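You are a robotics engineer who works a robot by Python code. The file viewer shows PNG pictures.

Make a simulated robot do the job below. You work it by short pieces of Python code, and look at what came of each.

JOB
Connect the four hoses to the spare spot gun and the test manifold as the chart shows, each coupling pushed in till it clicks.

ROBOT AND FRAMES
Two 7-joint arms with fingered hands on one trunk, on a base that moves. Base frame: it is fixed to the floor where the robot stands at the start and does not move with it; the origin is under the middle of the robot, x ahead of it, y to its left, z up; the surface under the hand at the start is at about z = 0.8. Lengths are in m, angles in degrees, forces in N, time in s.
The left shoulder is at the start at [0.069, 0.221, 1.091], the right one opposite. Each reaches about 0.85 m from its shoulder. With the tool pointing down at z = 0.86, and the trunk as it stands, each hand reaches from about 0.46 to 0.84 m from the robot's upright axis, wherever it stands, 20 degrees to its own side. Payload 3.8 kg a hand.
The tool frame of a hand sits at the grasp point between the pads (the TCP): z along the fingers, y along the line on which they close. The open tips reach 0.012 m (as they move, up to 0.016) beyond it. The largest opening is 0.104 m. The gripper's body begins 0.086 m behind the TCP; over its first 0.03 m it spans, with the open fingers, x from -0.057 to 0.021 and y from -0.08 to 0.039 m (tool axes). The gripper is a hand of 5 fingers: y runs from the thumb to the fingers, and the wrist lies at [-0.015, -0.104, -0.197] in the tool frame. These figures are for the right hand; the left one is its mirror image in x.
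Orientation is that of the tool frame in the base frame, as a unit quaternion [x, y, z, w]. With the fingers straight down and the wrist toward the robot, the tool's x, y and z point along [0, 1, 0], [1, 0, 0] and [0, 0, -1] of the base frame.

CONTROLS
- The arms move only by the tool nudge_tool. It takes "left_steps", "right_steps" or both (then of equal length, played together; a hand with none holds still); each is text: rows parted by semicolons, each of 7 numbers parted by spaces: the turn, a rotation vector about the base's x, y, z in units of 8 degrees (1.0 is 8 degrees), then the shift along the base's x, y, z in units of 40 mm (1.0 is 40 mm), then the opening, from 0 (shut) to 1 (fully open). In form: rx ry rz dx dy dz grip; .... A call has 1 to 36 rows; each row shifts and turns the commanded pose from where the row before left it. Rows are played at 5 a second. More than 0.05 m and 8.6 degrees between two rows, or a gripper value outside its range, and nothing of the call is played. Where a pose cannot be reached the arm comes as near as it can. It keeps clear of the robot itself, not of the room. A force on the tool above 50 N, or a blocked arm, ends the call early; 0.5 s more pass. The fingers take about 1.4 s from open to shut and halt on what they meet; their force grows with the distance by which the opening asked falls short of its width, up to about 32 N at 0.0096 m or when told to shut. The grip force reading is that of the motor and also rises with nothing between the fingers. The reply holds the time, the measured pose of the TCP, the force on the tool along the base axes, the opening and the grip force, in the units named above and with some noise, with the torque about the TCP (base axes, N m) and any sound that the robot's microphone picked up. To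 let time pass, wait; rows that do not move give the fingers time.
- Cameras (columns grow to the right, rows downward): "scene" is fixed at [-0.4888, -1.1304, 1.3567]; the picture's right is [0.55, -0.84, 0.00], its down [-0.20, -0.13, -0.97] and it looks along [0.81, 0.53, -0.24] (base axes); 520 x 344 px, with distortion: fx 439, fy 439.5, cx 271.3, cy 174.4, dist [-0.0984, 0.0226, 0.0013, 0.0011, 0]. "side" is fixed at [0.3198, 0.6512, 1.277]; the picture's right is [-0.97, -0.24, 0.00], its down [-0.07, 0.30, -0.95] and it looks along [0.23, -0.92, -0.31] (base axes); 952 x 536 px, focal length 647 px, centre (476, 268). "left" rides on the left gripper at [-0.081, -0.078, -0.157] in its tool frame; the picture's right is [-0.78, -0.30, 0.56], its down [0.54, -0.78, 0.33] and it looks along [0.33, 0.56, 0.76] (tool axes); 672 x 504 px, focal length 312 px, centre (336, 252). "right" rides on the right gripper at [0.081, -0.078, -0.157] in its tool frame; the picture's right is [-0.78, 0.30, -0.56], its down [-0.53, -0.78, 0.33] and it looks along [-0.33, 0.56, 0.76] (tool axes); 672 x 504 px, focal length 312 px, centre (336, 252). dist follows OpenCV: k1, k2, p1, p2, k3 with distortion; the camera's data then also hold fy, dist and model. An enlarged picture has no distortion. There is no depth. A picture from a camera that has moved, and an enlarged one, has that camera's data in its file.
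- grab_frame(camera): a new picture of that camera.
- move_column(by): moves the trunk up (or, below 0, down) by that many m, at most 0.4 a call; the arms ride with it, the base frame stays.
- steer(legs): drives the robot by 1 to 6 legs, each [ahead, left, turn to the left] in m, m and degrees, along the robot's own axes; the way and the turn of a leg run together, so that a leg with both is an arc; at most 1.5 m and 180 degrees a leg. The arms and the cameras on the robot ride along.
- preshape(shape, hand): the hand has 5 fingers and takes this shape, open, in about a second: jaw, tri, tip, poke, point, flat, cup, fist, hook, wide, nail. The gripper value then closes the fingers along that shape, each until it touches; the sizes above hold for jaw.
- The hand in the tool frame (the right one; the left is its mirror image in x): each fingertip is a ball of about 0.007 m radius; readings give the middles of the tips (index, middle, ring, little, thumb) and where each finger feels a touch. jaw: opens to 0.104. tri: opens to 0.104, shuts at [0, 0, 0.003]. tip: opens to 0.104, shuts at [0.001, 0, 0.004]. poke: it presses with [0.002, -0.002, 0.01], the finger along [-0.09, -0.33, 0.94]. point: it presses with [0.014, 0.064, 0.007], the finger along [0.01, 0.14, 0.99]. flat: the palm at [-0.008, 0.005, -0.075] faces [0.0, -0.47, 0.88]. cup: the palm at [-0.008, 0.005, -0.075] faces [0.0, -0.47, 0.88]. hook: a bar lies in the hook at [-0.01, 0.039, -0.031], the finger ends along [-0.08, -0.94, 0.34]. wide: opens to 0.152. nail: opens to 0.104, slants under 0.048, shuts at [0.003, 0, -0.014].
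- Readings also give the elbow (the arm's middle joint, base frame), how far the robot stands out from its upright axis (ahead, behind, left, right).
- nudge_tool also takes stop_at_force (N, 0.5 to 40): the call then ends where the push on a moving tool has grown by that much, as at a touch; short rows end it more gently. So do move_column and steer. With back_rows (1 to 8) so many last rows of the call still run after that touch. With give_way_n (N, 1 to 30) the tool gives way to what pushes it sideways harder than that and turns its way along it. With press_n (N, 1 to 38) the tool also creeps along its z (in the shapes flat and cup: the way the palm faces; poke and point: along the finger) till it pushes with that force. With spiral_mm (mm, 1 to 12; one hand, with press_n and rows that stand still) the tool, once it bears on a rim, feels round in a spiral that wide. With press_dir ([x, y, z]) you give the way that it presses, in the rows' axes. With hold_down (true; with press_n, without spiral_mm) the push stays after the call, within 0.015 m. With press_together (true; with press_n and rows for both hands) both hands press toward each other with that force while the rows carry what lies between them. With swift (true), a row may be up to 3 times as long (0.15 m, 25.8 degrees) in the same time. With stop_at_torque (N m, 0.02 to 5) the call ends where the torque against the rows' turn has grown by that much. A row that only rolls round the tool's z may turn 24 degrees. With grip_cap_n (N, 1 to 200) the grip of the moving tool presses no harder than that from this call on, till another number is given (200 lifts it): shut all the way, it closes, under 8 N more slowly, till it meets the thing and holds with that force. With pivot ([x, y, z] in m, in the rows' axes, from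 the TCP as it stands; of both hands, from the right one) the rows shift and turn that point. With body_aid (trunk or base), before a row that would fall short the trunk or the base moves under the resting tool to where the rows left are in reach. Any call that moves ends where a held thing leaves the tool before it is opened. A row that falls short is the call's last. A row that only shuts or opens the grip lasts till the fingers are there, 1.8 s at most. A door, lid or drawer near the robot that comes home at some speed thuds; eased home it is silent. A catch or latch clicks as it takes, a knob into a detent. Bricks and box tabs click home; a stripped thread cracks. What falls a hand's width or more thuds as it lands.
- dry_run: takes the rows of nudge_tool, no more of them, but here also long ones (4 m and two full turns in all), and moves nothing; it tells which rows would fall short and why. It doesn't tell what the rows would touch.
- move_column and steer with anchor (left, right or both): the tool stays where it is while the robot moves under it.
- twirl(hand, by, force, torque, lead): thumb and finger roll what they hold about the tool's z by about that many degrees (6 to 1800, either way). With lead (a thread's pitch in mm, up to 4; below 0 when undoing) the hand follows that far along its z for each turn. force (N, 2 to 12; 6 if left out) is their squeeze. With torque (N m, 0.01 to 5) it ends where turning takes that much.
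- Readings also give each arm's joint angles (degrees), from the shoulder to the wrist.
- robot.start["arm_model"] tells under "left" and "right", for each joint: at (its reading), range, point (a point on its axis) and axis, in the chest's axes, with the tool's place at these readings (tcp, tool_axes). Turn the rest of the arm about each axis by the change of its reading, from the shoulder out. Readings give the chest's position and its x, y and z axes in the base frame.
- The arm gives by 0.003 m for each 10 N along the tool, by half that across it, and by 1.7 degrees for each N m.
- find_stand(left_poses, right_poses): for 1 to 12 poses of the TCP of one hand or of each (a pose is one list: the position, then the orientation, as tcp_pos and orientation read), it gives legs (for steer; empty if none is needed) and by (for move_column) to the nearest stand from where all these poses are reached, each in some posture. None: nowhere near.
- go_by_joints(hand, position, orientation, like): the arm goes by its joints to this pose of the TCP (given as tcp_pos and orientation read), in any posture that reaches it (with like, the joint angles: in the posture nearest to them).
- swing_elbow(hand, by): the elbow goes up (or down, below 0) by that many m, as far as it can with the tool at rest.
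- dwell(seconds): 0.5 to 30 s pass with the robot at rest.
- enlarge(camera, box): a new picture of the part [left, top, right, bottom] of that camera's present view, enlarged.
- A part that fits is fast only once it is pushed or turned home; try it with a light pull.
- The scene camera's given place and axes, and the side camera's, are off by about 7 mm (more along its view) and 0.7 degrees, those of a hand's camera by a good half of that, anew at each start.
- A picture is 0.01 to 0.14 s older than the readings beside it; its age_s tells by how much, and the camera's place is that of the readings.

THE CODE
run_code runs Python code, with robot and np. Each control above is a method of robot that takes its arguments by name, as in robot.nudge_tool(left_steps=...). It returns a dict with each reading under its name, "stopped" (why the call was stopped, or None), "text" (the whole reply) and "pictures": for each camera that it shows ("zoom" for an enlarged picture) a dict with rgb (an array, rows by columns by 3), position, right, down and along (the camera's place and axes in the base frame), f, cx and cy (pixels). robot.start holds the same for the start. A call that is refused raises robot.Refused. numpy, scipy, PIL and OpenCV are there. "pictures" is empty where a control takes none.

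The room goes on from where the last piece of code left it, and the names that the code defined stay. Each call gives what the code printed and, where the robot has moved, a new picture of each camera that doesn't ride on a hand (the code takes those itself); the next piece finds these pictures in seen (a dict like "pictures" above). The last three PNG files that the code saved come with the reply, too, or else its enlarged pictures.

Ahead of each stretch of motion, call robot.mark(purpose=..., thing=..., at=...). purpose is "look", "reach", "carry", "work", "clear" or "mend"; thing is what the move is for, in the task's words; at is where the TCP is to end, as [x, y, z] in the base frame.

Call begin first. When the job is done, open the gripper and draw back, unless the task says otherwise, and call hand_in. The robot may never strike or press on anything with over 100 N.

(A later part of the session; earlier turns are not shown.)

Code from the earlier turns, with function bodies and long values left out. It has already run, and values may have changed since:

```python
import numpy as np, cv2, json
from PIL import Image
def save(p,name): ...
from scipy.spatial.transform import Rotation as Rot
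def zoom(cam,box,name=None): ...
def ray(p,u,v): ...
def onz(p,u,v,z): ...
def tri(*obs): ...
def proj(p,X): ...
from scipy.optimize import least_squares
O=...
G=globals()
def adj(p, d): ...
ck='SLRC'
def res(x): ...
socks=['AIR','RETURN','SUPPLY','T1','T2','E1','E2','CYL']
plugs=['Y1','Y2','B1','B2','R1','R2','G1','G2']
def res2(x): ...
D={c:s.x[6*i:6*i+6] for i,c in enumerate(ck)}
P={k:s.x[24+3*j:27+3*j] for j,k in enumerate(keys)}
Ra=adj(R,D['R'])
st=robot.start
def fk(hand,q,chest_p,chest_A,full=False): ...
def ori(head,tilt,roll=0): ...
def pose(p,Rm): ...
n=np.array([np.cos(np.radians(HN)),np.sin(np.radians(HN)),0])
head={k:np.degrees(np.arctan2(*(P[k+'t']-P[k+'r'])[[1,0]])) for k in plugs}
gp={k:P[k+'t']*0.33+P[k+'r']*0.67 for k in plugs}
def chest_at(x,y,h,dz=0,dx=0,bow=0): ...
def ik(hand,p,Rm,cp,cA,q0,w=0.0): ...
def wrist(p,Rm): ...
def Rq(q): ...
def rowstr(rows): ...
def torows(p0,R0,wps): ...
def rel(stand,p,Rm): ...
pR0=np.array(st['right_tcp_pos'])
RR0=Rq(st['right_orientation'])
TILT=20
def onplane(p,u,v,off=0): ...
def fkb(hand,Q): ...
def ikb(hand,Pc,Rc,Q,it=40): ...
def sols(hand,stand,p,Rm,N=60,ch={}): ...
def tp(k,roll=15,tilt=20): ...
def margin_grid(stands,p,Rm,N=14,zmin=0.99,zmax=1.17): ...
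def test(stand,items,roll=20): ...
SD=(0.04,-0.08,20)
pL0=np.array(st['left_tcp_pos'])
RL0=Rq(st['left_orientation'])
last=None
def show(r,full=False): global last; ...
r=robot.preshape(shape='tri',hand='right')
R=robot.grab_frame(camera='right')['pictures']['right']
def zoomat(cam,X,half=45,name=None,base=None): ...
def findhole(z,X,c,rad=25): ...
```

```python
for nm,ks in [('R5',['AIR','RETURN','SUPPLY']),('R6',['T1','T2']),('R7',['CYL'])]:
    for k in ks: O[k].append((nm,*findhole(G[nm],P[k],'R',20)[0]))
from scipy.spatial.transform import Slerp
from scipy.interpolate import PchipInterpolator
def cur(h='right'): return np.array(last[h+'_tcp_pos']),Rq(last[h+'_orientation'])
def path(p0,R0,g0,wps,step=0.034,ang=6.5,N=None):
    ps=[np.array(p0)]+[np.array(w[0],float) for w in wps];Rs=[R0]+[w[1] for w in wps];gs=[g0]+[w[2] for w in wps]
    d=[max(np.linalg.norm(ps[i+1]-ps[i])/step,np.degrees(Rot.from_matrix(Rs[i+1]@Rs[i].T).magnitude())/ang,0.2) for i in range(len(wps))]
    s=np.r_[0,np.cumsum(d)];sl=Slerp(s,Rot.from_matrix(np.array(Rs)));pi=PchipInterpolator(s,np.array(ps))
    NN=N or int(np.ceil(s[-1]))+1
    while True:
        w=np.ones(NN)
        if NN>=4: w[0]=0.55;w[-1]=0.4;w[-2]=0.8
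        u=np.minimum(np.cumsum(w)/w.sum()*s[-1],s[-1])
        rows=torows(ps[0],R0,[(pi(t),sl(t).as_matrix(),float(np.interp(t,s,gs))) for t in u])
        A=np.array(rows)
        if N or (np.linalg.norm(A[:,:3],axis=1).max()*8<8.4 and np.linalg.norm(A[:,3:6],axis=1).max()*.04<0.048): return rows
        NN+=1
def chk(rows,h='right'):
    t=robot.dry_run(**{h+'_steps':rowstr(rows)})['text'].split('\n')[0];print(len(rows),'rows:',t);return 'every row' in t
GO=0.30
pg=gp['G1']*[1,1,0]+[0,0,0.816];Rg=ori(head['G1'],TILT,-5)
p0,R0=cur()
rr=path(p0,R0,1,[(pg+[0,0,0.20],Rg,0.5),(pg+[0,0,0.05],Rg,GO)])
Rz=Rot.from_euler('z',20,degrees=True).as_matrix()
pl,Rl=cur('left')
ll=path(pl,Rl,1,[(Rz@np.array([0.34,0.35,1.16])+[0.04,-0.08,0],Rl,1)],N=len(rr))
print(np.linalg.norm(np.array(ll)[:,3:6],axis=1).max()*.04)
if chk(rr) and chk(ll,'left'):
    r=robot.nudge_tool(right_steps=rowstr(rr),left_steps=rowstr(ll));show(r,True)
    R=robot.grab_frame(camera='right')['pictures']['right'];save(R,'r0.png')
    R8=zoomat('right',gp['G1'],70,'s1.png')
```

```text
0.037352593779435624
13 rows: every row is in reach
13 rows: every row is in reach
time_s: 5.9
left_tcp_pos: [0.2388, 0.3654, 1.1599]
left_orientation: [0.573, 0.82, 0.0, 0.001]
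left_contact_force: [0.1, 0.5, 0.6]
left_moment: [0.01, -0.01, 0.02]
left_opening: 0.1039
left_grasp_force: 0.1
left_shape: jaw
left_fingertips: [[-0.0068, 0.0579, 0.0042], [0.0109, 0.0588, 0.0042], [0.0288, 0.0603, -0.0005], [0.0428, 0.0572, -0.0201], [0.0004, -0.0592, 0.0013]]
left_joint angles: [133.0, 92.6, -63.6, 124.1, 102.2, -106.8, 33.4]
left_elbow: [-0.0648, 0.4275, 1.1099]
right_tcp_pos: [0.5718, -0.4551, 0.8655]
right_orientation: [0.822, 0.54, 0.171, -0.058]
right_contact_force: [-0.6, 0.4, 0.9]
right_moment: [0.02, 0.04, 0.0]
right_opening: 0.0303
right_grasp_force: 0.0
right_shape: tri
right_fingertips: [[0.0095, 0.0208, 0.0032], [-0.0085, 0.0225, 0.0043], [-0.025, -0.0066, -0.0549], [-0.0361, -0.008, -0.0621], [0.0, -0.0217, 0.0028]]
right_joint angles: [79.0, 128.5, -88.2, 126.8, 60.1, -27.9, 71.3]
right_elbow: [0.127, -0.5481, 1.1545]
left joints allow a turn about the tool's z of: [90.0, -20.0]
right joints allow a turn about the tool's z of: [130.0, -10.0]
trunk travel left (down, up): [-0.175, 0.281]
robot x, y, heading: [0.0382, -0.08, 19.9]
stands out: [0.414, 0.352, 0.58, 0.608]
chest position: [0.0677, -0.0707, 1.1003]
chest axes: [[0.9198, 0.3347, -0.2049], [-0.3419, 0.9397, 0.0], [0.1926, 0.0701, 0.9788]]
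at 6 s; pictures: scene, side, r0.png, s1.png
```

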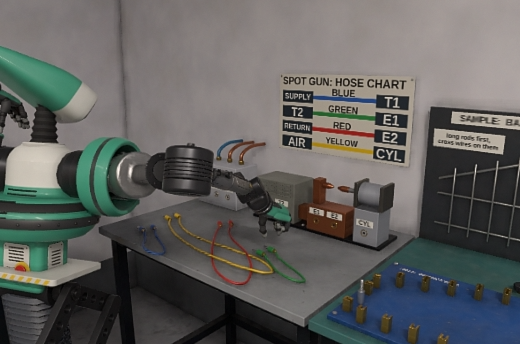

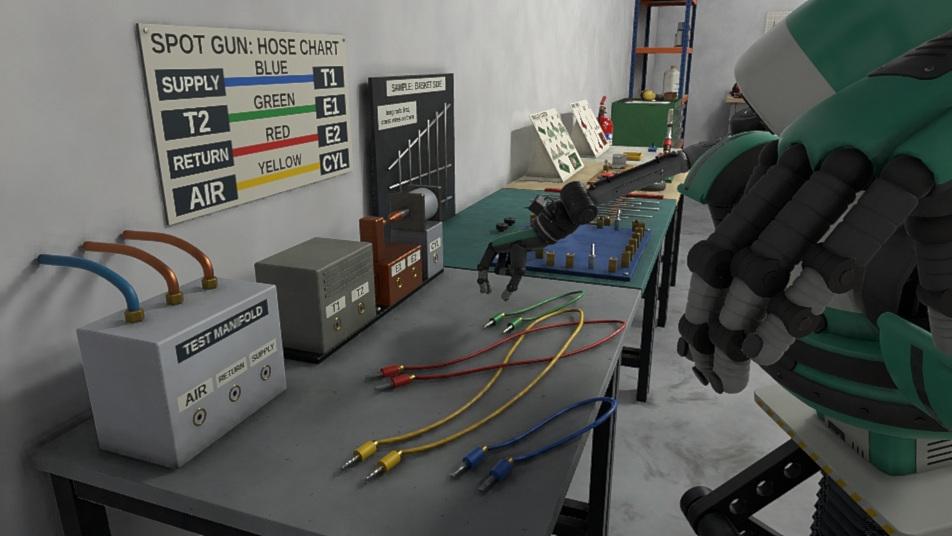

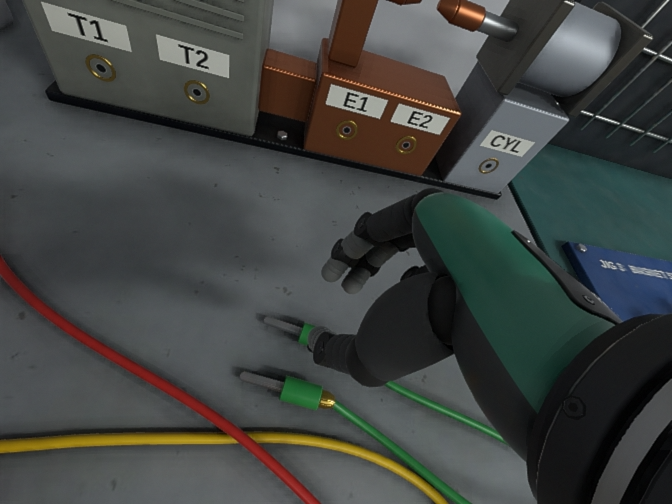

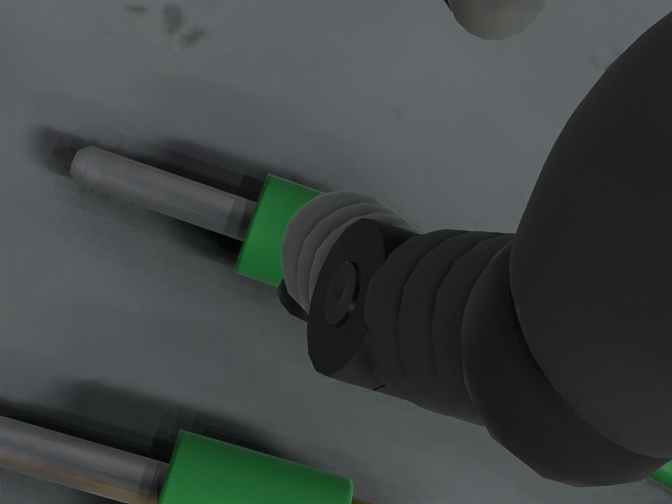

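```python
R9=zoomat('right',gp['G2'],70,'s1.png')
shot={}
for k in ['T1','T2','E1','E2','CYL']:
    nm='Ra_'+k;G[nm]=zoomat('right',P[k],56);h,pr,a=findhole(G[nm],P[k],'R',45 if k!='CYL' else 30);print(k,h,pr,a);O[k].append((nm,*h))
    im=G[nm]['rgb'].copy();cv2.circle(im,tuple(int(v) for v in h),3,(255,0,0),-1);G['im'+k]=im[max(0,int(h[1])-100):int(h[1])+100,int(h[0])-100:int(h[0])+100]
Image.fromarray(np.hstack([G['im'+k][:200] for k in ['T1','T2','E1','E2','CYL']])).save('s2.png')
```

```text
T1 [354.417 271.971] [336.381 254.39 ] 1989
T2 [347.638 266.907] [336.257 251.861] 1610
E1 [340.7   265.328] [336.383 253.138] 1111
E2 [336.678 265.037] [334.65  253.144] 956
CYL [333.541 263.428] [335.67  252.942] 814
at 6 s; pictures: s1.png, s2.png
```

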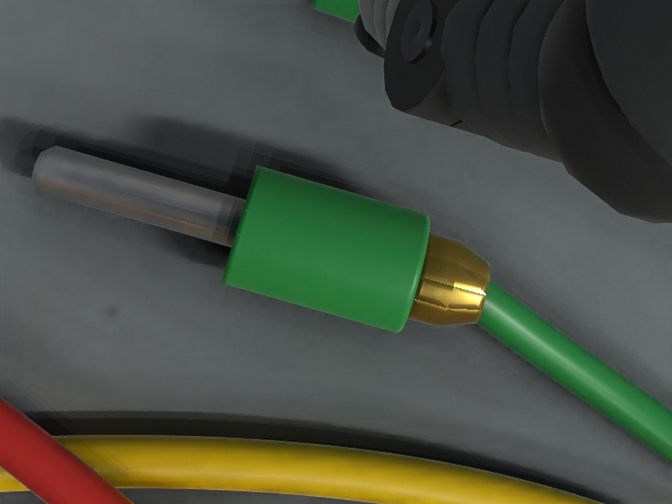

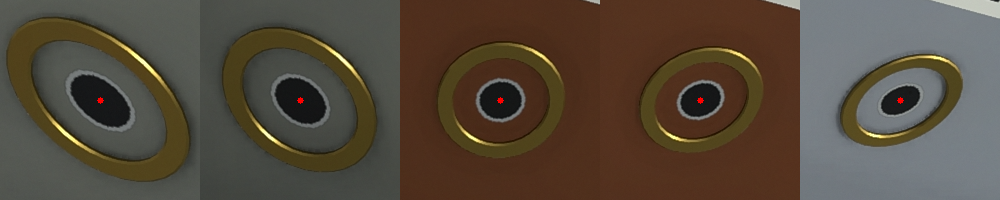

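```python
O['G2t'].append(('R9',35,172));O['G2r'].append(('R9',485,300));O['G1t'].append(('R8',72,164))
for nm in ['R8','R9','Ra_T1','Ra_CYL']: print(G[nm]['position']*1000,G[nm]['along']*100)
def sid(a): return (a[0],)+tuple(np.round(G[a]['position']/0.004).astype(int)) if False else None
def BA():
    global D,P,SH
    keys=list(O);names=sorted({a for k in keys for a,_,_ in O[k] if a[0]=='R'})
    cents=[];sh={}
    for a in names:
        for i,c in enumerate(cents):
            if np.linalg.norm(c-G[a]['position'])<0.003: sh[a]=i;break
        else: sh[a]=len(cents);cents.append(G[a]['position'])
    ns=len(cents);o=24+6*ns
    def res(x):
        r=[];Dd={c:x[6*i:6*i+6] for i,c in enumerate(ck)}
        for c in ck:
            s_=1 if c in 'SC' else .55
            r+=list(Dd[c][:3]/(np.array([.004,.004,.007])*s_))+list(Dd[c][3:]/(np.radians(.45)*s_))
        E=x[24:o].reshape(ns,6);r+=list((E/np.r_[[0.0005]*3,[np.radians(0.1)]*3]).ravel())
        cache={};Q={k:x[o+3*j:o+3+3*j] for j,k in enumerate(keys)}
        for k in keys:
            for a,u,w in O[k]:
                if a not in cache: cache[a]=adj(G[a],Dd[a[0]]+(E[sh[a]] if a in sh else 0))
                r+=list((proj(cache[a],Q[k])-[u,w])/(1.0 if k[-1] not in 'tr' else 3))
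        zs=np.array([Q[k][2] for k in socks]);r+=list((zs-zs.mean())/0.0003)
        zs=np.array([0.2*Q[k+'t'][2]+0.8*Q[k+'r'][2] for k in plugs]);r+=list((zs-zs.mean())/0.001)
        return np.array(r)
    x0=np.r_[np.concatenate([D[c] for c in ck]),np.zeros(6*ns),np.concatenate([P[k] for k in keys])]
    s=least_squares(res,x0,x_scale=0.001,max_nfev=12)
    D={c:s.x[6*i:6*i+6] for i,c in enumerate(ck)};P={k:s.x[o+3*j:o+3+3*j] for j,k in enumerate(keys)}
    print('cost',s.cost,{c:(D[c][:3]*1000,np.degrees(D[c][3:])) for c in ck})
    E=s.x[24:o].reshape(ns,6);SH={a:E[i] for a,i in sh.items()};print(np.c_[E[:,:3]*1000,np.degrees(E[:,3:])])
np.set_printoptions(precision=4,suppress=True,linewidth=160)
BA()
for k in P: print(k,P[k])
```

```text
[ 496.4 -394.4 1032.9] [ 55.16 -30.35 -77.7 ]
[ 496.4 -394.4 1032.9] [ 55.16 -30.35 -77.7 ]
[ 496.4 -394.4 1032.9] [ 55.16 -30.35 -77.7 ]
[ 496.4 -394.4 1032.9] [ 55.16 -30.35 -77.7 ]
cost 20.390476460698505 {'S': (array([-8.4982,  3.2807, -0.7054]), array([ 0.2529, -0.4281,  0.0757])), 'L': (array([ 0.0476, -0.562 , -5.47  ]), array([ 0.1056,  0.0877, -0.3208])), 'R': (array([-1.1289,  1.2637, -0.6184]), array([-0.2548,  0.0012, -0.3982])), 'C': (array([ 1.4933, -1.3955,  3.3439]), array([ 0.2823,  0.5334, -0.3403]))}
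[[-0.0296  0.1913  0.1481 -0.0966  0.0319 -0.0215]
 [-0.0493 -0.113  -0.0745  0.0331 -0.0115  0.0185]
 [ 0.0206 -0.013  -0.0841  0.022  -0.0202 -0.062 ]]
AIR [0.8427 0.0479 0.849 ]
RETURN [ 0.8357 -0.0165  0.849 ]
SUPPLY [ 0.8287 -0.0811  0.849 ]
T1 [ 0.8084 -0.2697  0.849 ]
T2 [ 0.7997 -0.3491  0.849 ]
E1 [ 0.7835 -0.4979  0.849 ]
E2 [ 0.776  -0.5674  0.8489]
CYL [ 0.7642 -0.6767  0.8489]
bolt [ 0.8055 -0.435   0.8149]
Y1t [0.6522 0.0481 0.8071]
Y1r [ 0.6296 -0.0122  0.8083]
Y2t [0.6148 0.0616 0.8068]
Y2r [0.5919 0.0009 0.8085]
B1t [0.5195 0.0276 0.8042]
B1r [ 0.4908 -0.0307  0.8101]
B2t [0.4801 0.0453 0.805 ]
B2r [ 0.4545 -0.0147  0.8097]
R1t [ 0.7188 -0.1752  0.8081]
R1r [ 0.6733 -0.2217  0.8076]
R2t [ 0.6904 -0.1473  0.8069]
R2r [ 0.645  -0.1938  0.8082]
G1t [ 0.5886 -0.416   0.8051]
G1r [ 0.5626 -0.4765  0.8096]
G2t [ 0.5488 -0.4004  0.805 ]
G2r [ 0.5264 -0.4621  0.8089]
at 6 s; pictures: none, as the robot has not moved
```

```python
Ra9=adj(R9,D['R']+SH['R9']);Ra8=adj(R8,D['R']+SH['R8'])
t=P['G2t'];ax=(t-P['G2r']);ax/=np.linalg.norm(ax)
def onaxis(p,u,v,t,ax):
    o,d=ray(p,u,v);s_=np.linalg.lstsq(np.c_[ax,-d],o-t,rcond=None)[0];return s_[0],np.linalg.norm(t+ax*s_[0]-o-d*s_[1])
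for uv in [(35,172),(258,167),(224,285),(430,215),(400,332),(485,300),(150,172),(140,218)]: print(uv,onaxis(Ra9,*uv,t,ax))
t=P['G1t'];ax=(t-P['G1r']);ax/=np.linalg.norm(ax)
for uv in [(72,164),(269,175),(236,272)]: print(uv,onaxis(Ra8,*uv,t,ax))
print(np.degrees(np.arctan2(ax[1],ax[0])),np.degrees(np.arcsin(ax[2])))
p0,R0=cur()
tips=[p0+R0@np.array(f) for f in last['right_fingertips']]
for i in (0,1,4): print(tips[i],proj(Ra,tips[i]) if 0 else proj(adj(R,D['R']),tips[i]))
```

```text
(35, 172) (np.float64(4.94129108687275e-05), np.float64(0.00016271850013976037))
(258, 167) (np.float64(-0.029420420168740025), np.float64(0.008470868569546628))
(224, 285) (np.float64(-0.029719679388022134), np.float64(0.007165534315373152))
(430, 215) (np.float64(-0.05503127769242125), np.float64(0.008757427412394688))
(400, 332) (np.float64(-0.05505754468991893), np.float64(0.006733997908814731))
(485, 300) (np.float64(-0.06568295562202323), np.float64(0.00012815228686340567))
(150, 172) (np.float64(-0.015088310727323553), np.float64(0.003920094579803918))
(140, 218) (np.float64(-0.015805714312092975), np.float64(0.0020499963871530563))
(72, 164) (np.float64(9.32628651362153e-05), np.float64(0.00011556657938761183))
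(269, 175) (np.float64(-0.029570863069056683), np.float64(0.008426309857810517))
(236, 272) (np.float64(-0.02988953212280598), np.float64(0.007085498352612062))
66.7272493432273 -3.8900488026964357
[ 0.5948 -0.4545  0.8676] [334.9018 272.4743]
[ 0.5901 -0.4705  0.8606] [355.5776 284.6623]
[ 0.5527 -0.4454  0.8609] [325.9068 340.3966]
at 6 s; pictures: none, as the robot has not moved
```

```python
def move(wps,g0=None,check=True,step=0.034,ang=6.5,N=None,**kw):
    global GRIP
    p0,R0=cur();rows=path(p0,R0,GRIP if g0 is None else g0,wps,step=step,ang=ang,N=N)
    if check and not chk(rows): raise RuntimeError('not in reach')
    r=robot.nudge_tool(right_steps=rowstr(rows),**kw);GRIP=wps[-1][2];show(r);return r
def shift(d,g=None,nrows=1,rot=(0,0,0),hold=0,**kw):
    global GRIP
    if g is not None: GRIP=g
    rows=[list(np.array(rot)/8/nrows)+list(np.array(d)/0.04/nrows)+[GRIP]]*nrows+[[0]*6+[GRIP]]*hold
    r=robot.nudge_tool(right_steps=rowstr(rows),**kw);show(r);return r
GRIP=GO
def grasp_pose(t,rr,tilt=None,roll=-5,back=0.0463):
    ax=(t-rr)/np.linalg.norm(t-rr);h=np.degrees(np.arctan2(ax[1],ax[0]));pit=np.degrees(np.arcsin(ax[2]))
    Rg=ori(h,tilt if tilt is not None else 20+pit,roll);p=t-ax*back
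    # put the middle of the pinch over the axis
    side=np.cross(ax,[0,0,1.]);side/=np.linalg.norm(side)
    p=p-side*((Rg@np.array([0,0,0.003]))@side)
    return p,Rg
pg,Rg=grasp_pose(P['G1t'],P['G1r']);print(pg)
pg[2]=0.819
r=move([(pg,Rg,GO)],step=0.02)
r=shift([0,0,-0.010],nrows=5,stop_at_force=2.5)
print(r['right_fingertips'])
Z=zoomat('right',pg,70,'s1.png');Z2=zoomat('side',pg,80,'s2.png')
```

```text
[ 0.5701 -0.4583  0.8082]
4 rows: every row is in reach
t 7.2 stop None | pos [0.5694, -0.4588, 0.8192] F [-0.1, 0.4, 1.1] M [0.02, 0.03, 0.02] open 0.0326 gf 0.1
   q [81.6, 124.6, -95.9, 125.2, 47.2, -28.7, 77.3] elbow [0.145, -0.5505, 1.1387]
   > right joints allow a turn about the tool's z of: [130.0, -20.0]
t 8.7 stop stopped in row 5 (right hand): the force on the tool changed by as much as was asked; the commanded pose now lies on the row's line, as far along as the tool got | pos [0.5694, -0.4578, 0.8147] F [-0.9, -0.5, 1.6] M [-0.02, 0.05, 0.02] open 0.0326 gf 0.1
   q [81.9, 124.1, -96.8, 125.0, 45.9, -28.6, 78.2] elbow [0.1461, -0.5525, 1.1336]
   > right_touch: [-, -, -, -, [-0.0055, -0.0264, 0.01]]
   > right joints allow a turn about the tool's z of: [130.0, -360.0]
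   > stopped in row 5 (right hand): the force on the tool changed by as much as was asked; the commanded pose now lies on the row's line, as far along as the tool got
[[0.0076, 0.023, 0.0035], [-0.0085, 0.0225, 0.0043], [-0.025, -0.0066, -0.0549], [-0.0361, -0.008, -0.0621], [-0.0003, -0.0241, 0.0033]]
at 9 s; pictures: scene, side, s1.png, s2.png
```

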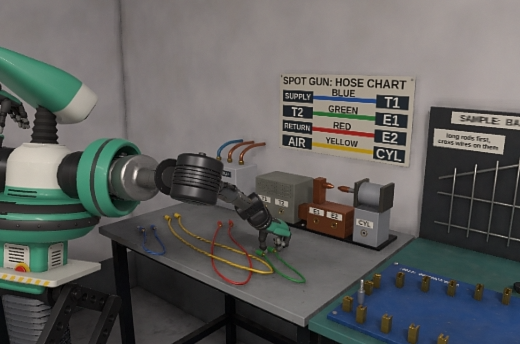

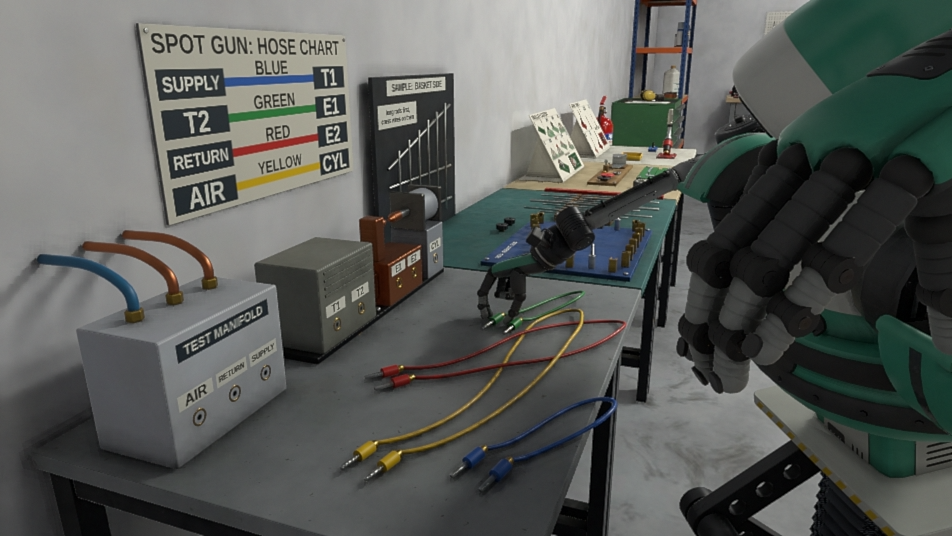

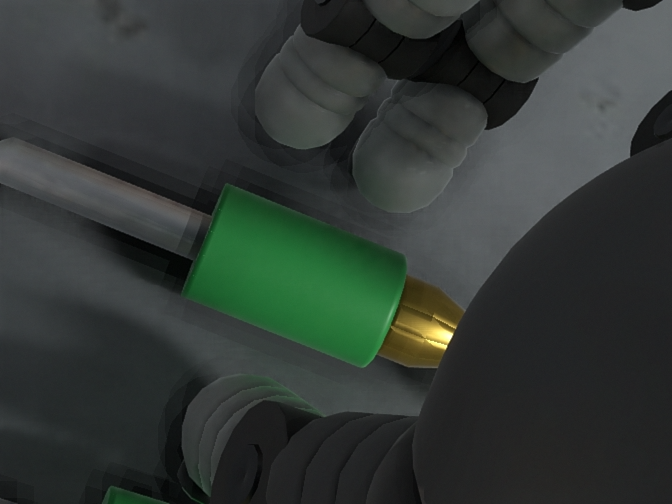

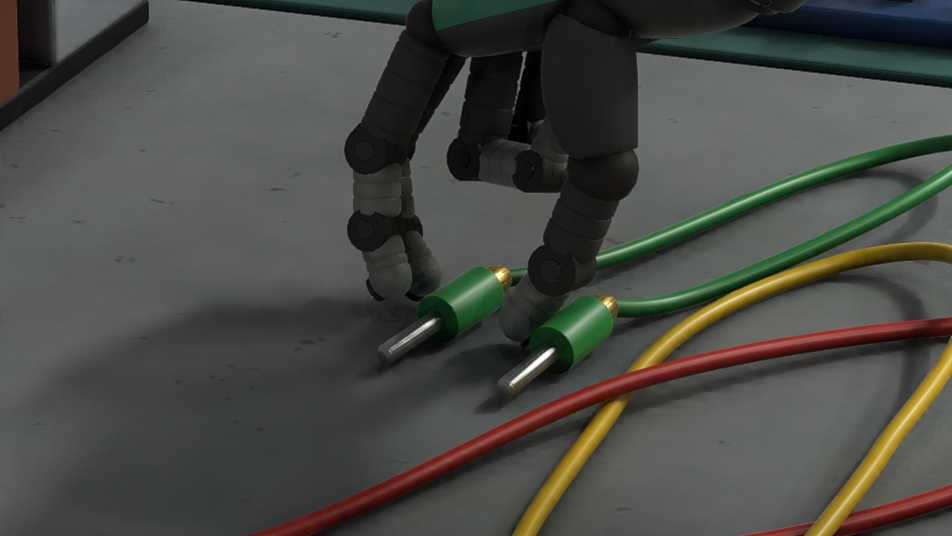

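```python
r=shift([0,0,0],g=0,grip_cap_n=25)
print(r['right_fingertips'])
Z=zoomat('right',pg+[0.004,0.01,-0.01],80,'s1.png');Z2=zoomat('side',pg,80,'s2.png')
```

```text
t 10.3 stop None | pos [0.5698, -0.4574, 0.8148] F [-0.1, 1.0, 2.2] M [0.03, -0.03, 0.0] open 0.0097 gf 25.0
   q [82.1, 124.1, -97.0, 125.0, 45.7, -28.5, 78.4] elbow [0.1461, -0.5525, 1.1336]
   > right_mean force: [0.04, -0.03, 0.57]
   > right_touch: [[0.0093, 0.0074, 0.0065], [-0.0111, 0.0073, 0.0024], -, -, [-0.0004, -0.0077, 0.0032]]
   > right joints allow a turn about the tool's z of: [130.0, -360.0]
[[0.0091, 0.0099, 0.0042], [-0.0107, 0.0116, 0.004], [-0.0252, -0.0064, -0.0597], [-0.036, -0.0075, -0.0656], [-0.0001, -0.0127, 0.0014]]
at 11 s; pictures: scene, side, s1.png, s2.png
```

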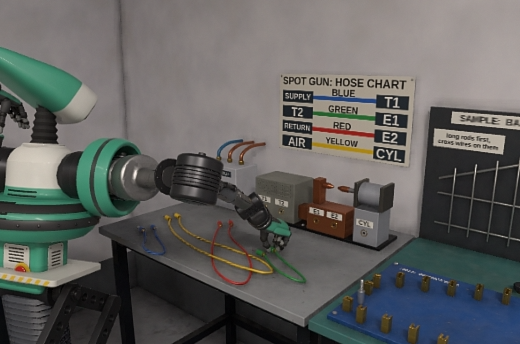

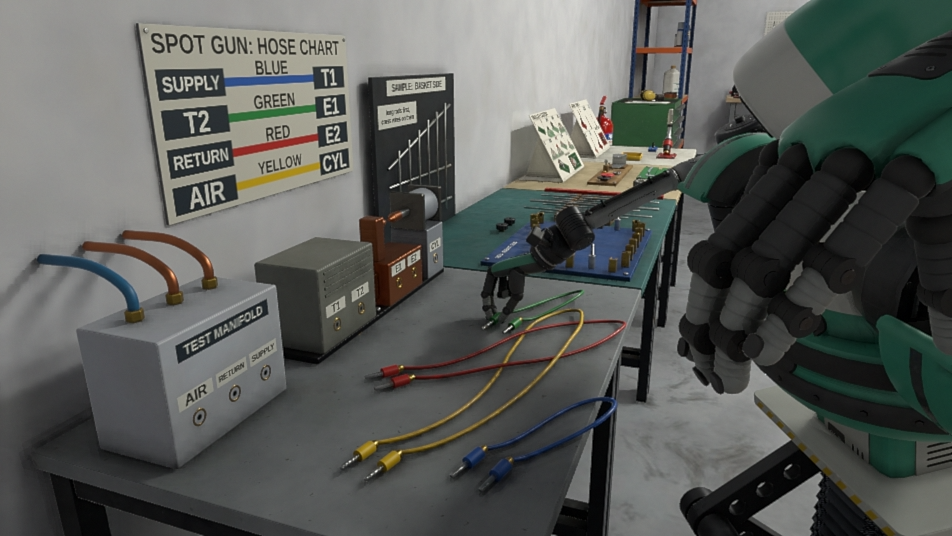

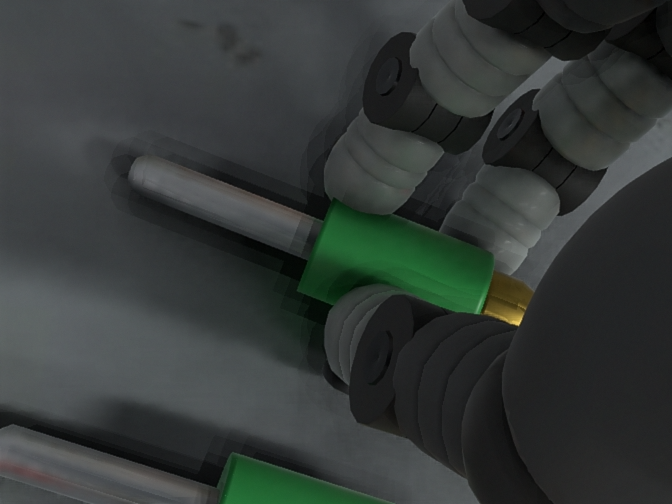

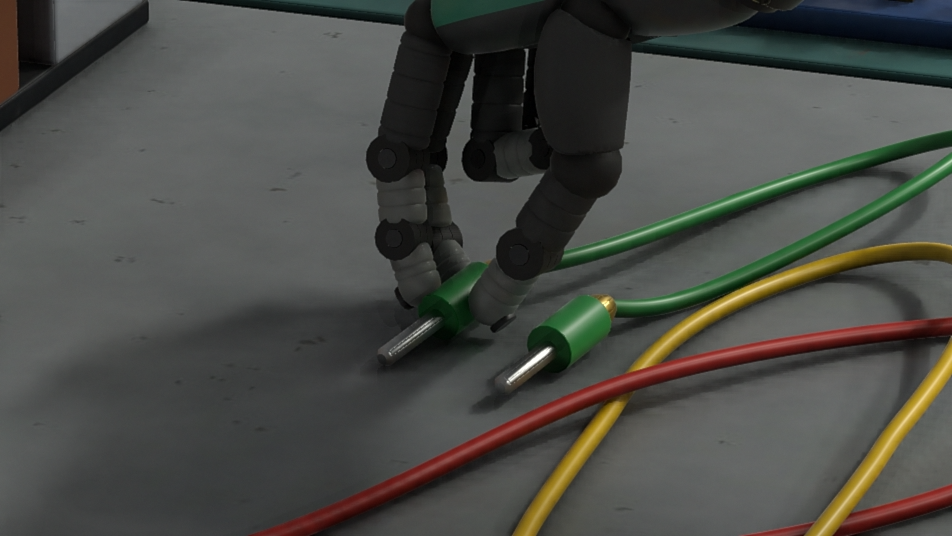

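```python
nn=P['AIR']-P['CYL'];HN=np.degrees(np.arctan2(nn[1],nn[0]))-90;n=np.array([np.cos(np.radians(HN)),np.sin(np.radians(HN)),0]);print(HN)
lat=np.cross([0,0,1.],n)
def A(z,c): return adj(z,D[c])
def sil(p,t,ax):
    # silhouette sample points of pin and body: (point, outward normal 3d, tag)
    out=[]
    for s_,r_,tag in [(s_,0.003,'pin') for s_ in np.linspace(0.004,0.025,10)]+[(s_,0.008,'body') for s_ in np.linspace(0.032,0.053,8)]:
        c=t-ax*s_;v=c-p['position'];w=np.cross(ax,v);w/=np.linalg.norm(w)
        out+=[(c+w*r_,w,tag),(c-w*r_,-w,tag)]
    c=t-ax*0.003;v=c-p['position'];v/=np.linalg.norm(v);w=np.cross(ax,v);w/=np.linalg.norm(w);e=ax-v*(ax@v);e/=np.linalg.norm(e)
    for th in np.radians([-50,-25,0,25,50]):
        m=e*np.cos(th)+w*np.sin(th);out.append((c+m*0.003,m,'tip'))
    return out
def overlay(z,c,t,ax,name,extra=()):
    p=A(z,c);im=z['rgb'].copy()
    for X,w,tag in sil(p,t,ax): cv2.circle(im,tuple((proj(p,X)*8-4).astype(int)),10,(255,0,255),-1,cv2.LINE_AA,3)
    a=np.cross(ax,[0,0,1.]);a/=np.linalg.norm(a);b=np.cross(ax,a)
    for s_ in (0.03,0.055):
        for th in np.linspace(0,2*np.pi,24,endpoint=False): cv2.circle(im,tuple((proj(p,t-ax*s_+0.008*(a*np.cos(th)+b*np.sin(th)))*8-4).astype(int)),7,(0,255,255),-1,cv2.LINE_AA,3)
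    for X in extra: cv2.drawMarker(im,tuple(proj(p,X).astype(int)),(255,0,0),cv2.MARKER_CROSS,9)
    Image.fromarray(im).save(name)
def fitplug(views,t,ax,win=(0.002,0.0012,0.0008,0.0006),prior=(0.003,0.1)):
    t0=t.copy();ax0=ax.copy();a=np.cross(ax,[0,0,1.]);a/=np.linalg.norm(a);b=np.cross(ax,a);x=np.zeros(5)
    def un(x):
        v=ax0+a*x[3]+b*x[4];return t0+x[:3],v/np.linalg.norm(v)
    ims=[cv2.GaussianBlur(z['rgb'].astype(np.float32),(0,0),1.0) for z,c in views];ps=[A(z,c) for z,c in views]
    from scipy.ndimage import map_coordinates
    for wn in win:
        t,ax=un(x);M=[]
        for vi,(p,im) in enumerate(zip(ps,ims)):
            for j,(X,w,tag) in enumerate(sil(p,t,ax)):
                u=proj(p,X);d=(proj(p,X+w*1e-3)-u);sc=np.linalg.norm(d);d/=sc
                if not(8<u[0]<im.shape[1]-8 and 8<u[1]<im.shape[0]-8): continue
                ss=np.arange(-wn*1000*sc-1,wn*1000*sc+1,0.5);pts=u+ss[:,None]*d-0.5
                pr=np.stack([map_coordinates(im[...,k],[pts[:,1],pts[:,0]],order=1,mode='nearest') for k in range(3)],1)
                if tag=='body':
                    sat=(pr.max(1)-pr.min(1))/(pr.max(1)+15);g=-np.gradient(sat)*200
                    if sat[0]<0.3: continue
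                else: g=np.linalg.norm(np.gradient(pr,axis=0),axis=1)
                g=g*np.exp(-0.5*(ss/(wn*1000*sc))**2);i=np.argmax(g)
                if g[i]>0.8: M.append((vi,j,u+ss[i]*d,d,sc))
        def f(x):
            t,ax=un(x);S=[sil(p,t,ax) for p in ps]
            return np.r_[[((proj(ps[vi],S[vi][j][0])-u)@d)/sc/0.2 for vi,j,u,d,sc in M],x[:3]/prior[0],x[3:]/prior[1]]
        s=least_squares(f,x,loss='cauchy',x_scale=[.001]*3+[.02]*2);x=s.x
    t,ax=un(x);print('fit: n',len(M),'inl',int((np.abs(s.fun[:-5])<1.5).sum()),'tip',t,'head %.1f pitch %.1f'%(np.degrees(np.arctan2(ax[1],ax[0])),np.degrees(np.arcsin(ax[2]))))
    return t,ax
t=P['G1t'].copy();ax=(t-P['G1r']);ax/=np.linalg.norm(ax)
t,ax=fitplug([(Z,'R'),(Z2,'S')],t,ax)
overlay(Z,'R',t,ax,'s1.png');overlay(Z2,'S',t,ax,'s2.png')
p0,R0=cur();tT=R0.T@(t-p0);aT=R0.T@ax;print(tT,aT)
```

```text
-6.1866216912431184
fit: n 67 inl 60 tip [ 0.5885 -0.417   0.8045] head 66.3 pitch -7.2
[0.0398 0.0005 0.0224] [0.9175 0.0006 0.3978]
at 11 s; pictures: s1.png, s2.png
```

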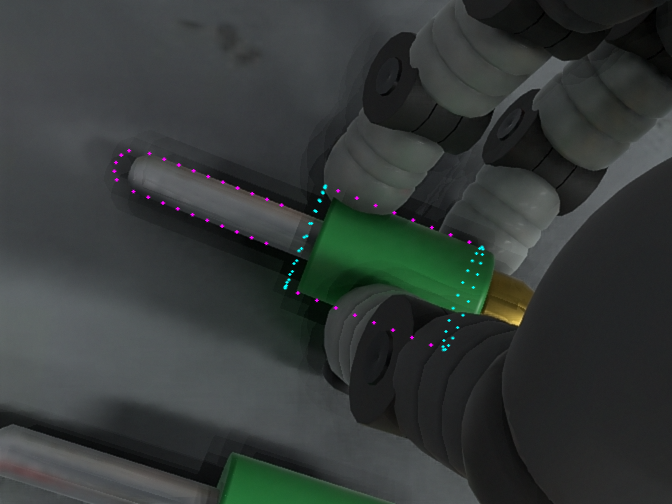

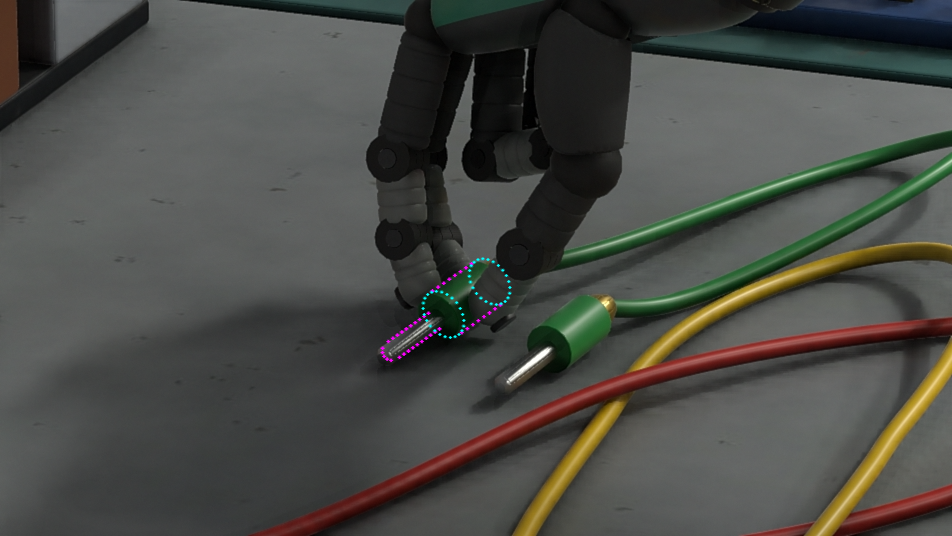

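```python
_sil=sil
def sil(p,t,ax):
    out=_sil(p,t,ax);c=t-ax*0.03;v=c-p['position'];v/=np.linalg.norm(v);w=np.cross(ax,v);w/=np.linalg.norm(w)
    f=v-ax*(ax@v);f/=np.linalg.norm(f);e=ax-v*(ax@v);e/=np.linalg.norm(e)
    if f@e<0: f=-f
    for th in np.radians([-62,-52,-42,-34,34,42,52,62]):
        m=f*np.cos(th)+w*np.sin(th);mm=e*np.cos(th)+w*np.sin(th)*abs(f@e);out.append((c+m*0.008,mm/np.linalg.norm(mm),'body'))
    return out
t,ax=fitplug([(Z,'R'),(Z2,'S')],t-ax*0.001,ax)
overlay(Z,'R',t,ax,'s1.png')
tT=R0.T@(t-p0);aT=R0.T@ax;print(tT,aT)
def ins_pose(k,gap,roll,tT,aT,off=(0,0,0)):
    # hand pose that puts the pin on the socket's axis, tip `gap` before the face
    til=np.degrees(np.arctan2(aT[2],aT[0]));Rm=ori(HN,til,roll);a=Rm@aT
    c=np.cross(a,n);Rm=Rot.from_rotvec(c/ max(np.linalg.norm(c),1e-9)*np.arcsin(np.linalg.norm(c))).as_matrix()@Rm
    return P[k]-n*gap+np.array(off)-Rm@tT,Rm
pi_,Ri=ins_pose('E1',0.012,12,tT,aT);print(pi_)
robot.mark(purpose='carry',thing='green hose coupling to E1',at=list(map(float,pi_)))
p0,R0=cur()
mid=Slerp([0,1],Rot.from_matrix([R0,Ri]))
r=move([(p0+[0.003,0,0.035],R0,0),(pi_-n*0.05+[0,0,0.012],mid(0.85).as_matrix(),0),(pi_,Ri,0)],step=0.025,ang=6)
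def look(k,tT,aT,names=('s1.png','s2.png'),cams=(('right','R',70),('side','S',80))):
    global ZZ
    p0,R0=cur();t=p0+R0@tT;ax=R0@aT
    ZZ=[(zoomat(cm,t-ax*0.015,hf),c) for cm,c,hf in cams]
    t,ax=fitplug(ZZ,t,ax)
    for (z,c),nm in zip(ZZ,names): overlay(z,c,t,ax,nm,[P[k]])
    d=t-P[k];print('tip rel socket: gap %.1f left %.1f up %.1f mm; yaw %.1f pitch %.1f'%(-d@n*1e3,d@lat*1e3,d[2]*1e3,np.degrees(np.arcsin(ax@lat)),np.degrees(np.arcsin(ax[2]))))
    print('in tool',R0.T@(t-p0),R0.T@ax)
    return t,ax
t,ax=look('E1',tT,aT)
```

```text
fit: n 77 inl 68 tip [ 0.5879 -0.419   0.8042] head 64.5 pitch -9.9
[0.0378 0.0007 0.0221] [0.8962 0.0263 0.4428]
[ 0.728  -0.4929  0.8519]
16 rows: every row is in reach
t 12.9 stop stopped in row 8 (right hand): the held thing left the tool; the commanded pose is now the measured one | pos [0.5942, -0.4643, 0.8593] F [0.4, 0.6, 0.3] M [0.01, 0.01, -0.04] open 0.0 gf 16.1
   q [84.5, 121.3, -89.1, 126.1, 48.2, -47.3, 98.1] elbow [0.1606, -0.5545, 1.1282]
   > right joints allow a turn about the tool's z of: [110.0, -360.0]
   > stopped in row 8 (right hand): the held thing left the tool; the commanded pose is now the measured one
fit: n 8 inl 5 tip [ 0.6251 -0.4336  0.8502] head 45.3 pitch -13.8
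tip rel socket: gap 164.4 left 46.8 up 1.2 mm; yaw 49.4 pitch -13.8
in tool [0.0372 0.0002 0.0245] [ 0.8156 -0.0044  0.5787]
at 13 s; pictures: scene, side, s1.png, s2.png
```

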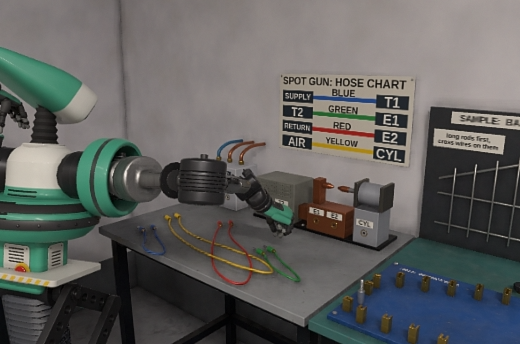

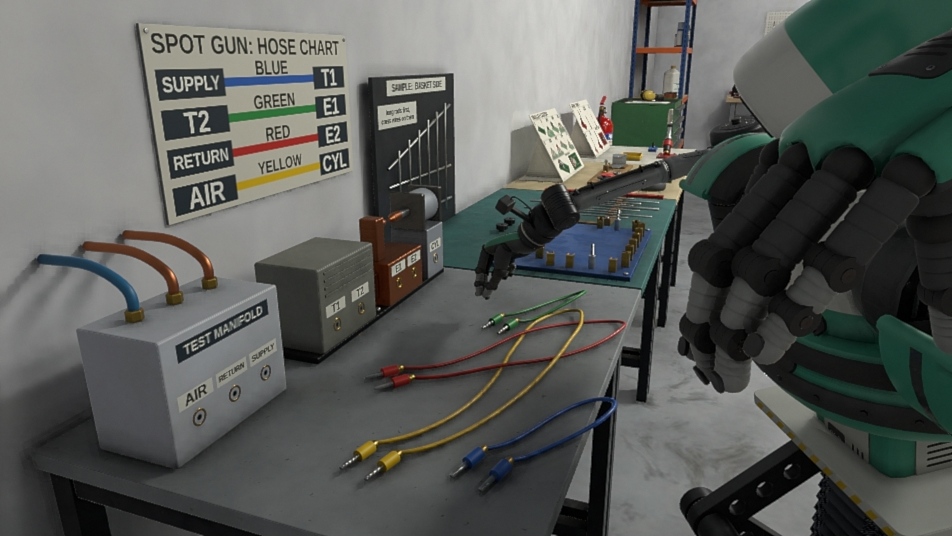

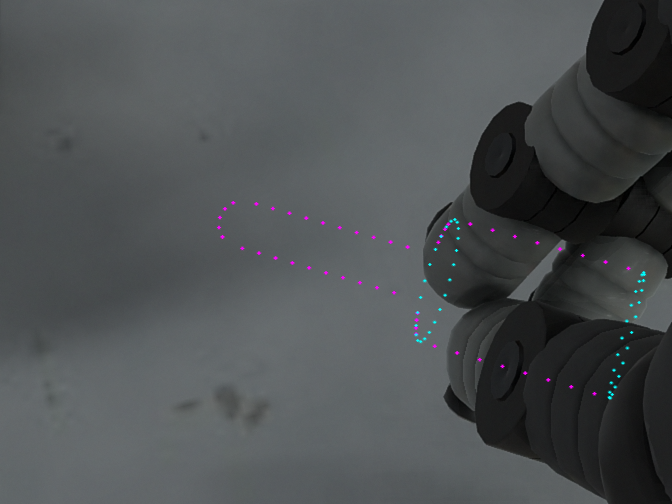

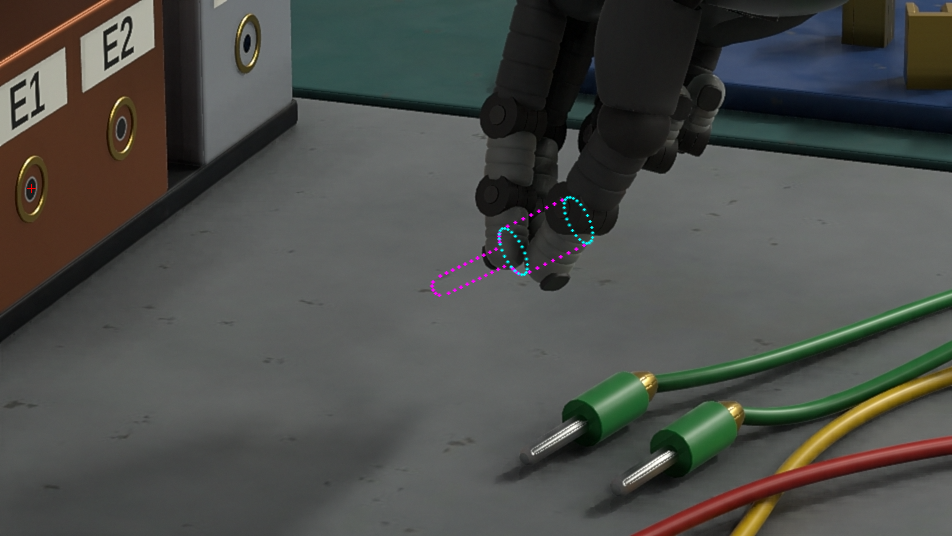

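```python
Z2=zoomat('side',gp['G1'],80);Z=zoomat('right',gp['G1'],80,'s3.png')
S_=A(Z2,'S');print(proj(S_,P['G1t']),proj(S_,P['G1r']))
save(Z2,'s2.png')
robot.mark(purpose='mend',thing='green hose coupling',at=[0.571,-0.458,0.80])
r=robot.preshape(shape='nail',hand='right');show(r);print(r['right_fingertips'])
GRIP=1
pg,Rg=grasp_pose(P['G1t'],P['G1r'],tilt=13,roll=0,back=0.044)
pg[2]=0.84
r=move([(pg,Rg,0.25)],N=6);print(r['right_fingertips'])
Z=zoomat('right',gp['G1'],90,'s1.png');Z2=zoomat('side',pg-[0,0,0.01],80,'s2.png')
```

```text
[390.9887 324.7268] [513.8358 247.8738]
t 13.8 stop None | pos [0.5944, -0.4643, 0.859] F [0.4, -0.1, 0.6] M [0.04, 0.03, -0.01] open 0.0953 gf 0.1
   q [84.5, 121.3, -89.1, 126.1, 48.3, -47.2, 98.0] elbow [0.1606, -0.5545, 1.1282]
[[0.0018, 0.0513, 0.0054], [-0.0094, -0.004, -0.0458], [-0.0252, -0.0075, -0.056], [-0.0354, -0.0079, -0.0624], [-0.0003, -0.0537, 0.0023]]
6 rows: every row is in reach
t 15.6 stop None | pos [0.5723, -0.4547, 0.8382] F [-0.5, 0.5, -1.3] M [-0.03, 0.02, 0.01] open 0.0314 gf 0.1
   q [76.4, 123.2, -85.8, 124.4, 61.9, -36.2, 68.4] elbow [0.1559, -0.5512, 1.1496]
   > right joints allow a turn about the tool's z of: [130.0, -10.0]
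[[0.0024, 0.0203, -0.0132], [-0.0085, -0.0033, -0.047], [-0.0247, -0.0073, -0.0551], [-0.0354, -0.0079, -0.0624], [0.0026, -0.0244, -0.0152]]
at 16 s; pictures: scene, side, s3.png, s1.png, s2.png
```

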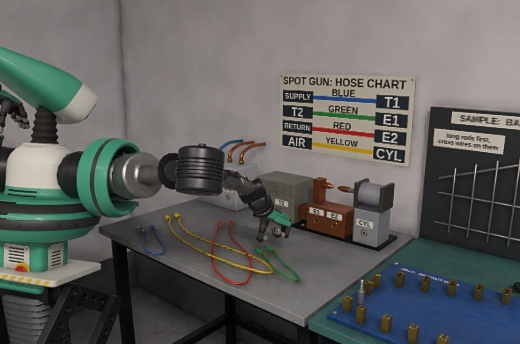

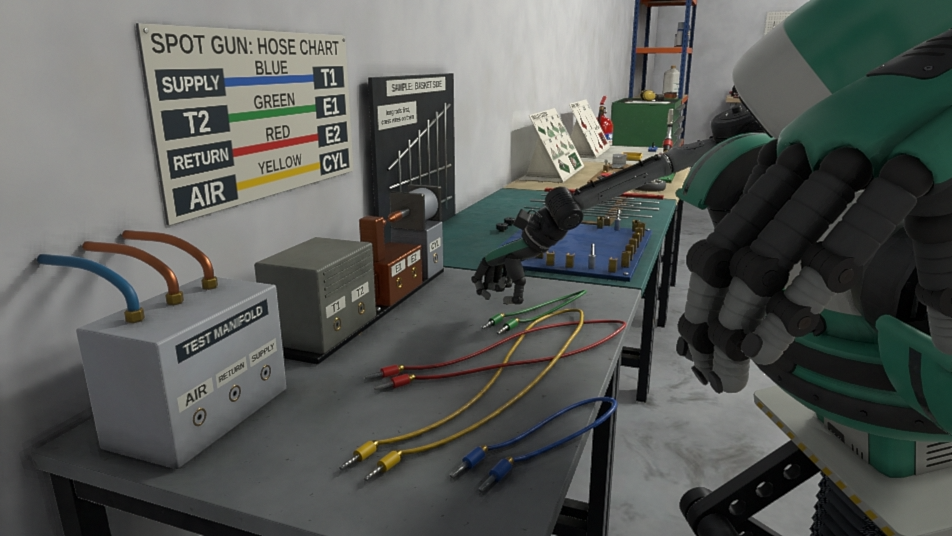

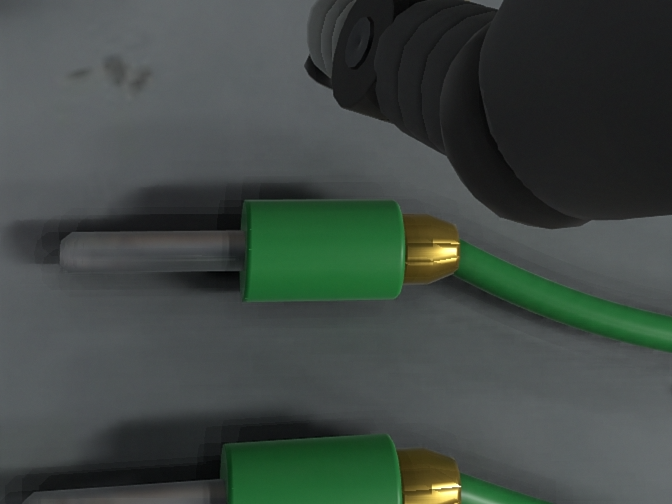

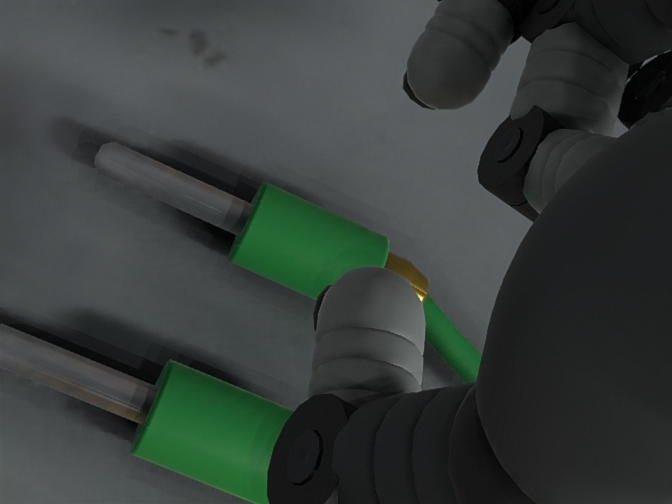

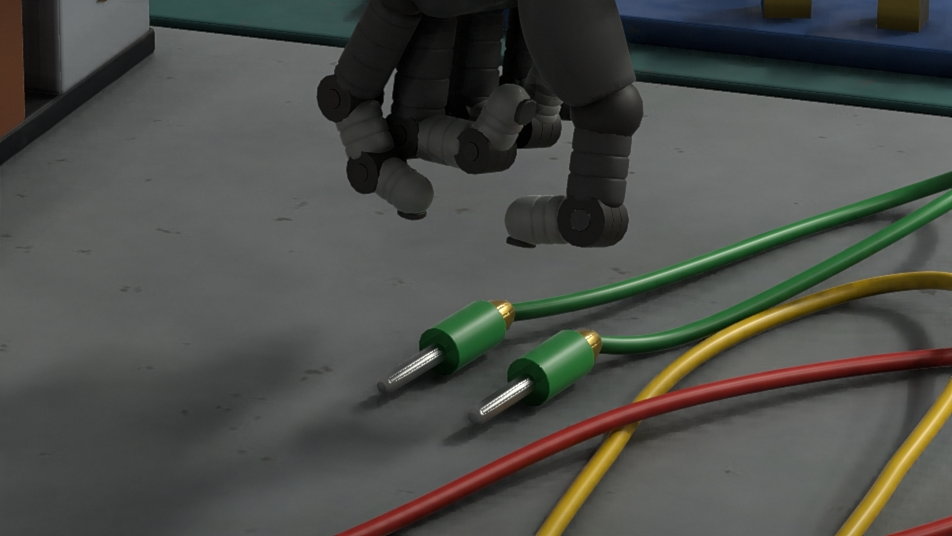

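```python
t=P['G1t'].copy();ax=(t-P['G1r']);ax/=np.linalg.norm(ax)
t0,e=tri((A(Z,'R'),97,155),(A(Z2,'S'),381,387));r0,e2=tri((A(Z,'R'),425,301),(A(Z2,'S'),513,312));print(t0,e,r0,e2)
ax=(t0-r0)/np.linalg.norm(t0-r0)
t,ax=fitplug([(Z,'R'),(Z2,'S')],t0,ax,win=(0.001,0.0007,0.0006))
overlay(Z,'R',t,ax,'s1.png');overlay(Z2,'S',t,ax,'s2.png')
tG,aG=t,ax
r=robot.preshape(shape='tip',hand='right');show(r);print(r['right_fingertips']);GRIP=1
pg,Rg=grasp_pose(t,t-ax*0.065,tilt=16,roll=-3,back=0.0445);print(pg)
p0,R0=cur()
r=move([(pg*[1,1,0]+[0,0,0.836],Rg,0.25)],N=5);print(r['right_fingertips'])
Z2=zoomat('side',pg,80,'s3.png')
```

```text
[ 0.5901 -0.4133  0.8046] [0.0012, 0.0012] [ 0.5624 -0.4736  0.8091] [0.0001, 0.0001]
fit: n 86 inl 63 tip [ 0.5905 -0.4134  0.8023] head 63.5 pitch -8.8
t 16.5 stop None | pos [0.5723, -0.4547, 0.8384] F [-0.3, 1.4, -0.4] M [0.0, 0.0, 0.0] open 0.1023 gf 0.0
   q [76.4, 123.2, -85.8, 124.4, 61.9, -36.2, 68.5] elbow [0.1559, -0.5512, 1.1496]
[[-0.0004, 0.0579, 0.0017], [-0.0085, -0.0033, -0.047], [-0.0247, -0.0073, -0.0551], [-0.0354, -0.0079, -0.0624], [0.001, -0.0598, 0.0017]]
[ 0.5707 -0.4526  0.8091]
5 rows: every row is in reach
t 18.0 stop None | pos [0.5708, -0.4541, 0.8358] F [0.6, 0.5, 0.4] M [-0.03, 0.01, -0.01] open 0.0325 gf 8.8
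   q [79.4, 124.6, -90.3, 126.7, 51.9, -34.3, 78.4] elbow [0.147, -0.5544, 1.1425]
   > right joints allow a turn about the tool's z of: [120.0, -20.0]
[[0.0004, 0.0225, 0.0041], [-0.0085, -0.0033, -0.047], [-0.0247, -0.0073, -0.0551], [-0.0357, -0.0079, -0.0613], [-0.0004, -0.0257, 0.0029]]
at 18 s; pictures: scene, side, s1.png, s2.png, s3.png
```

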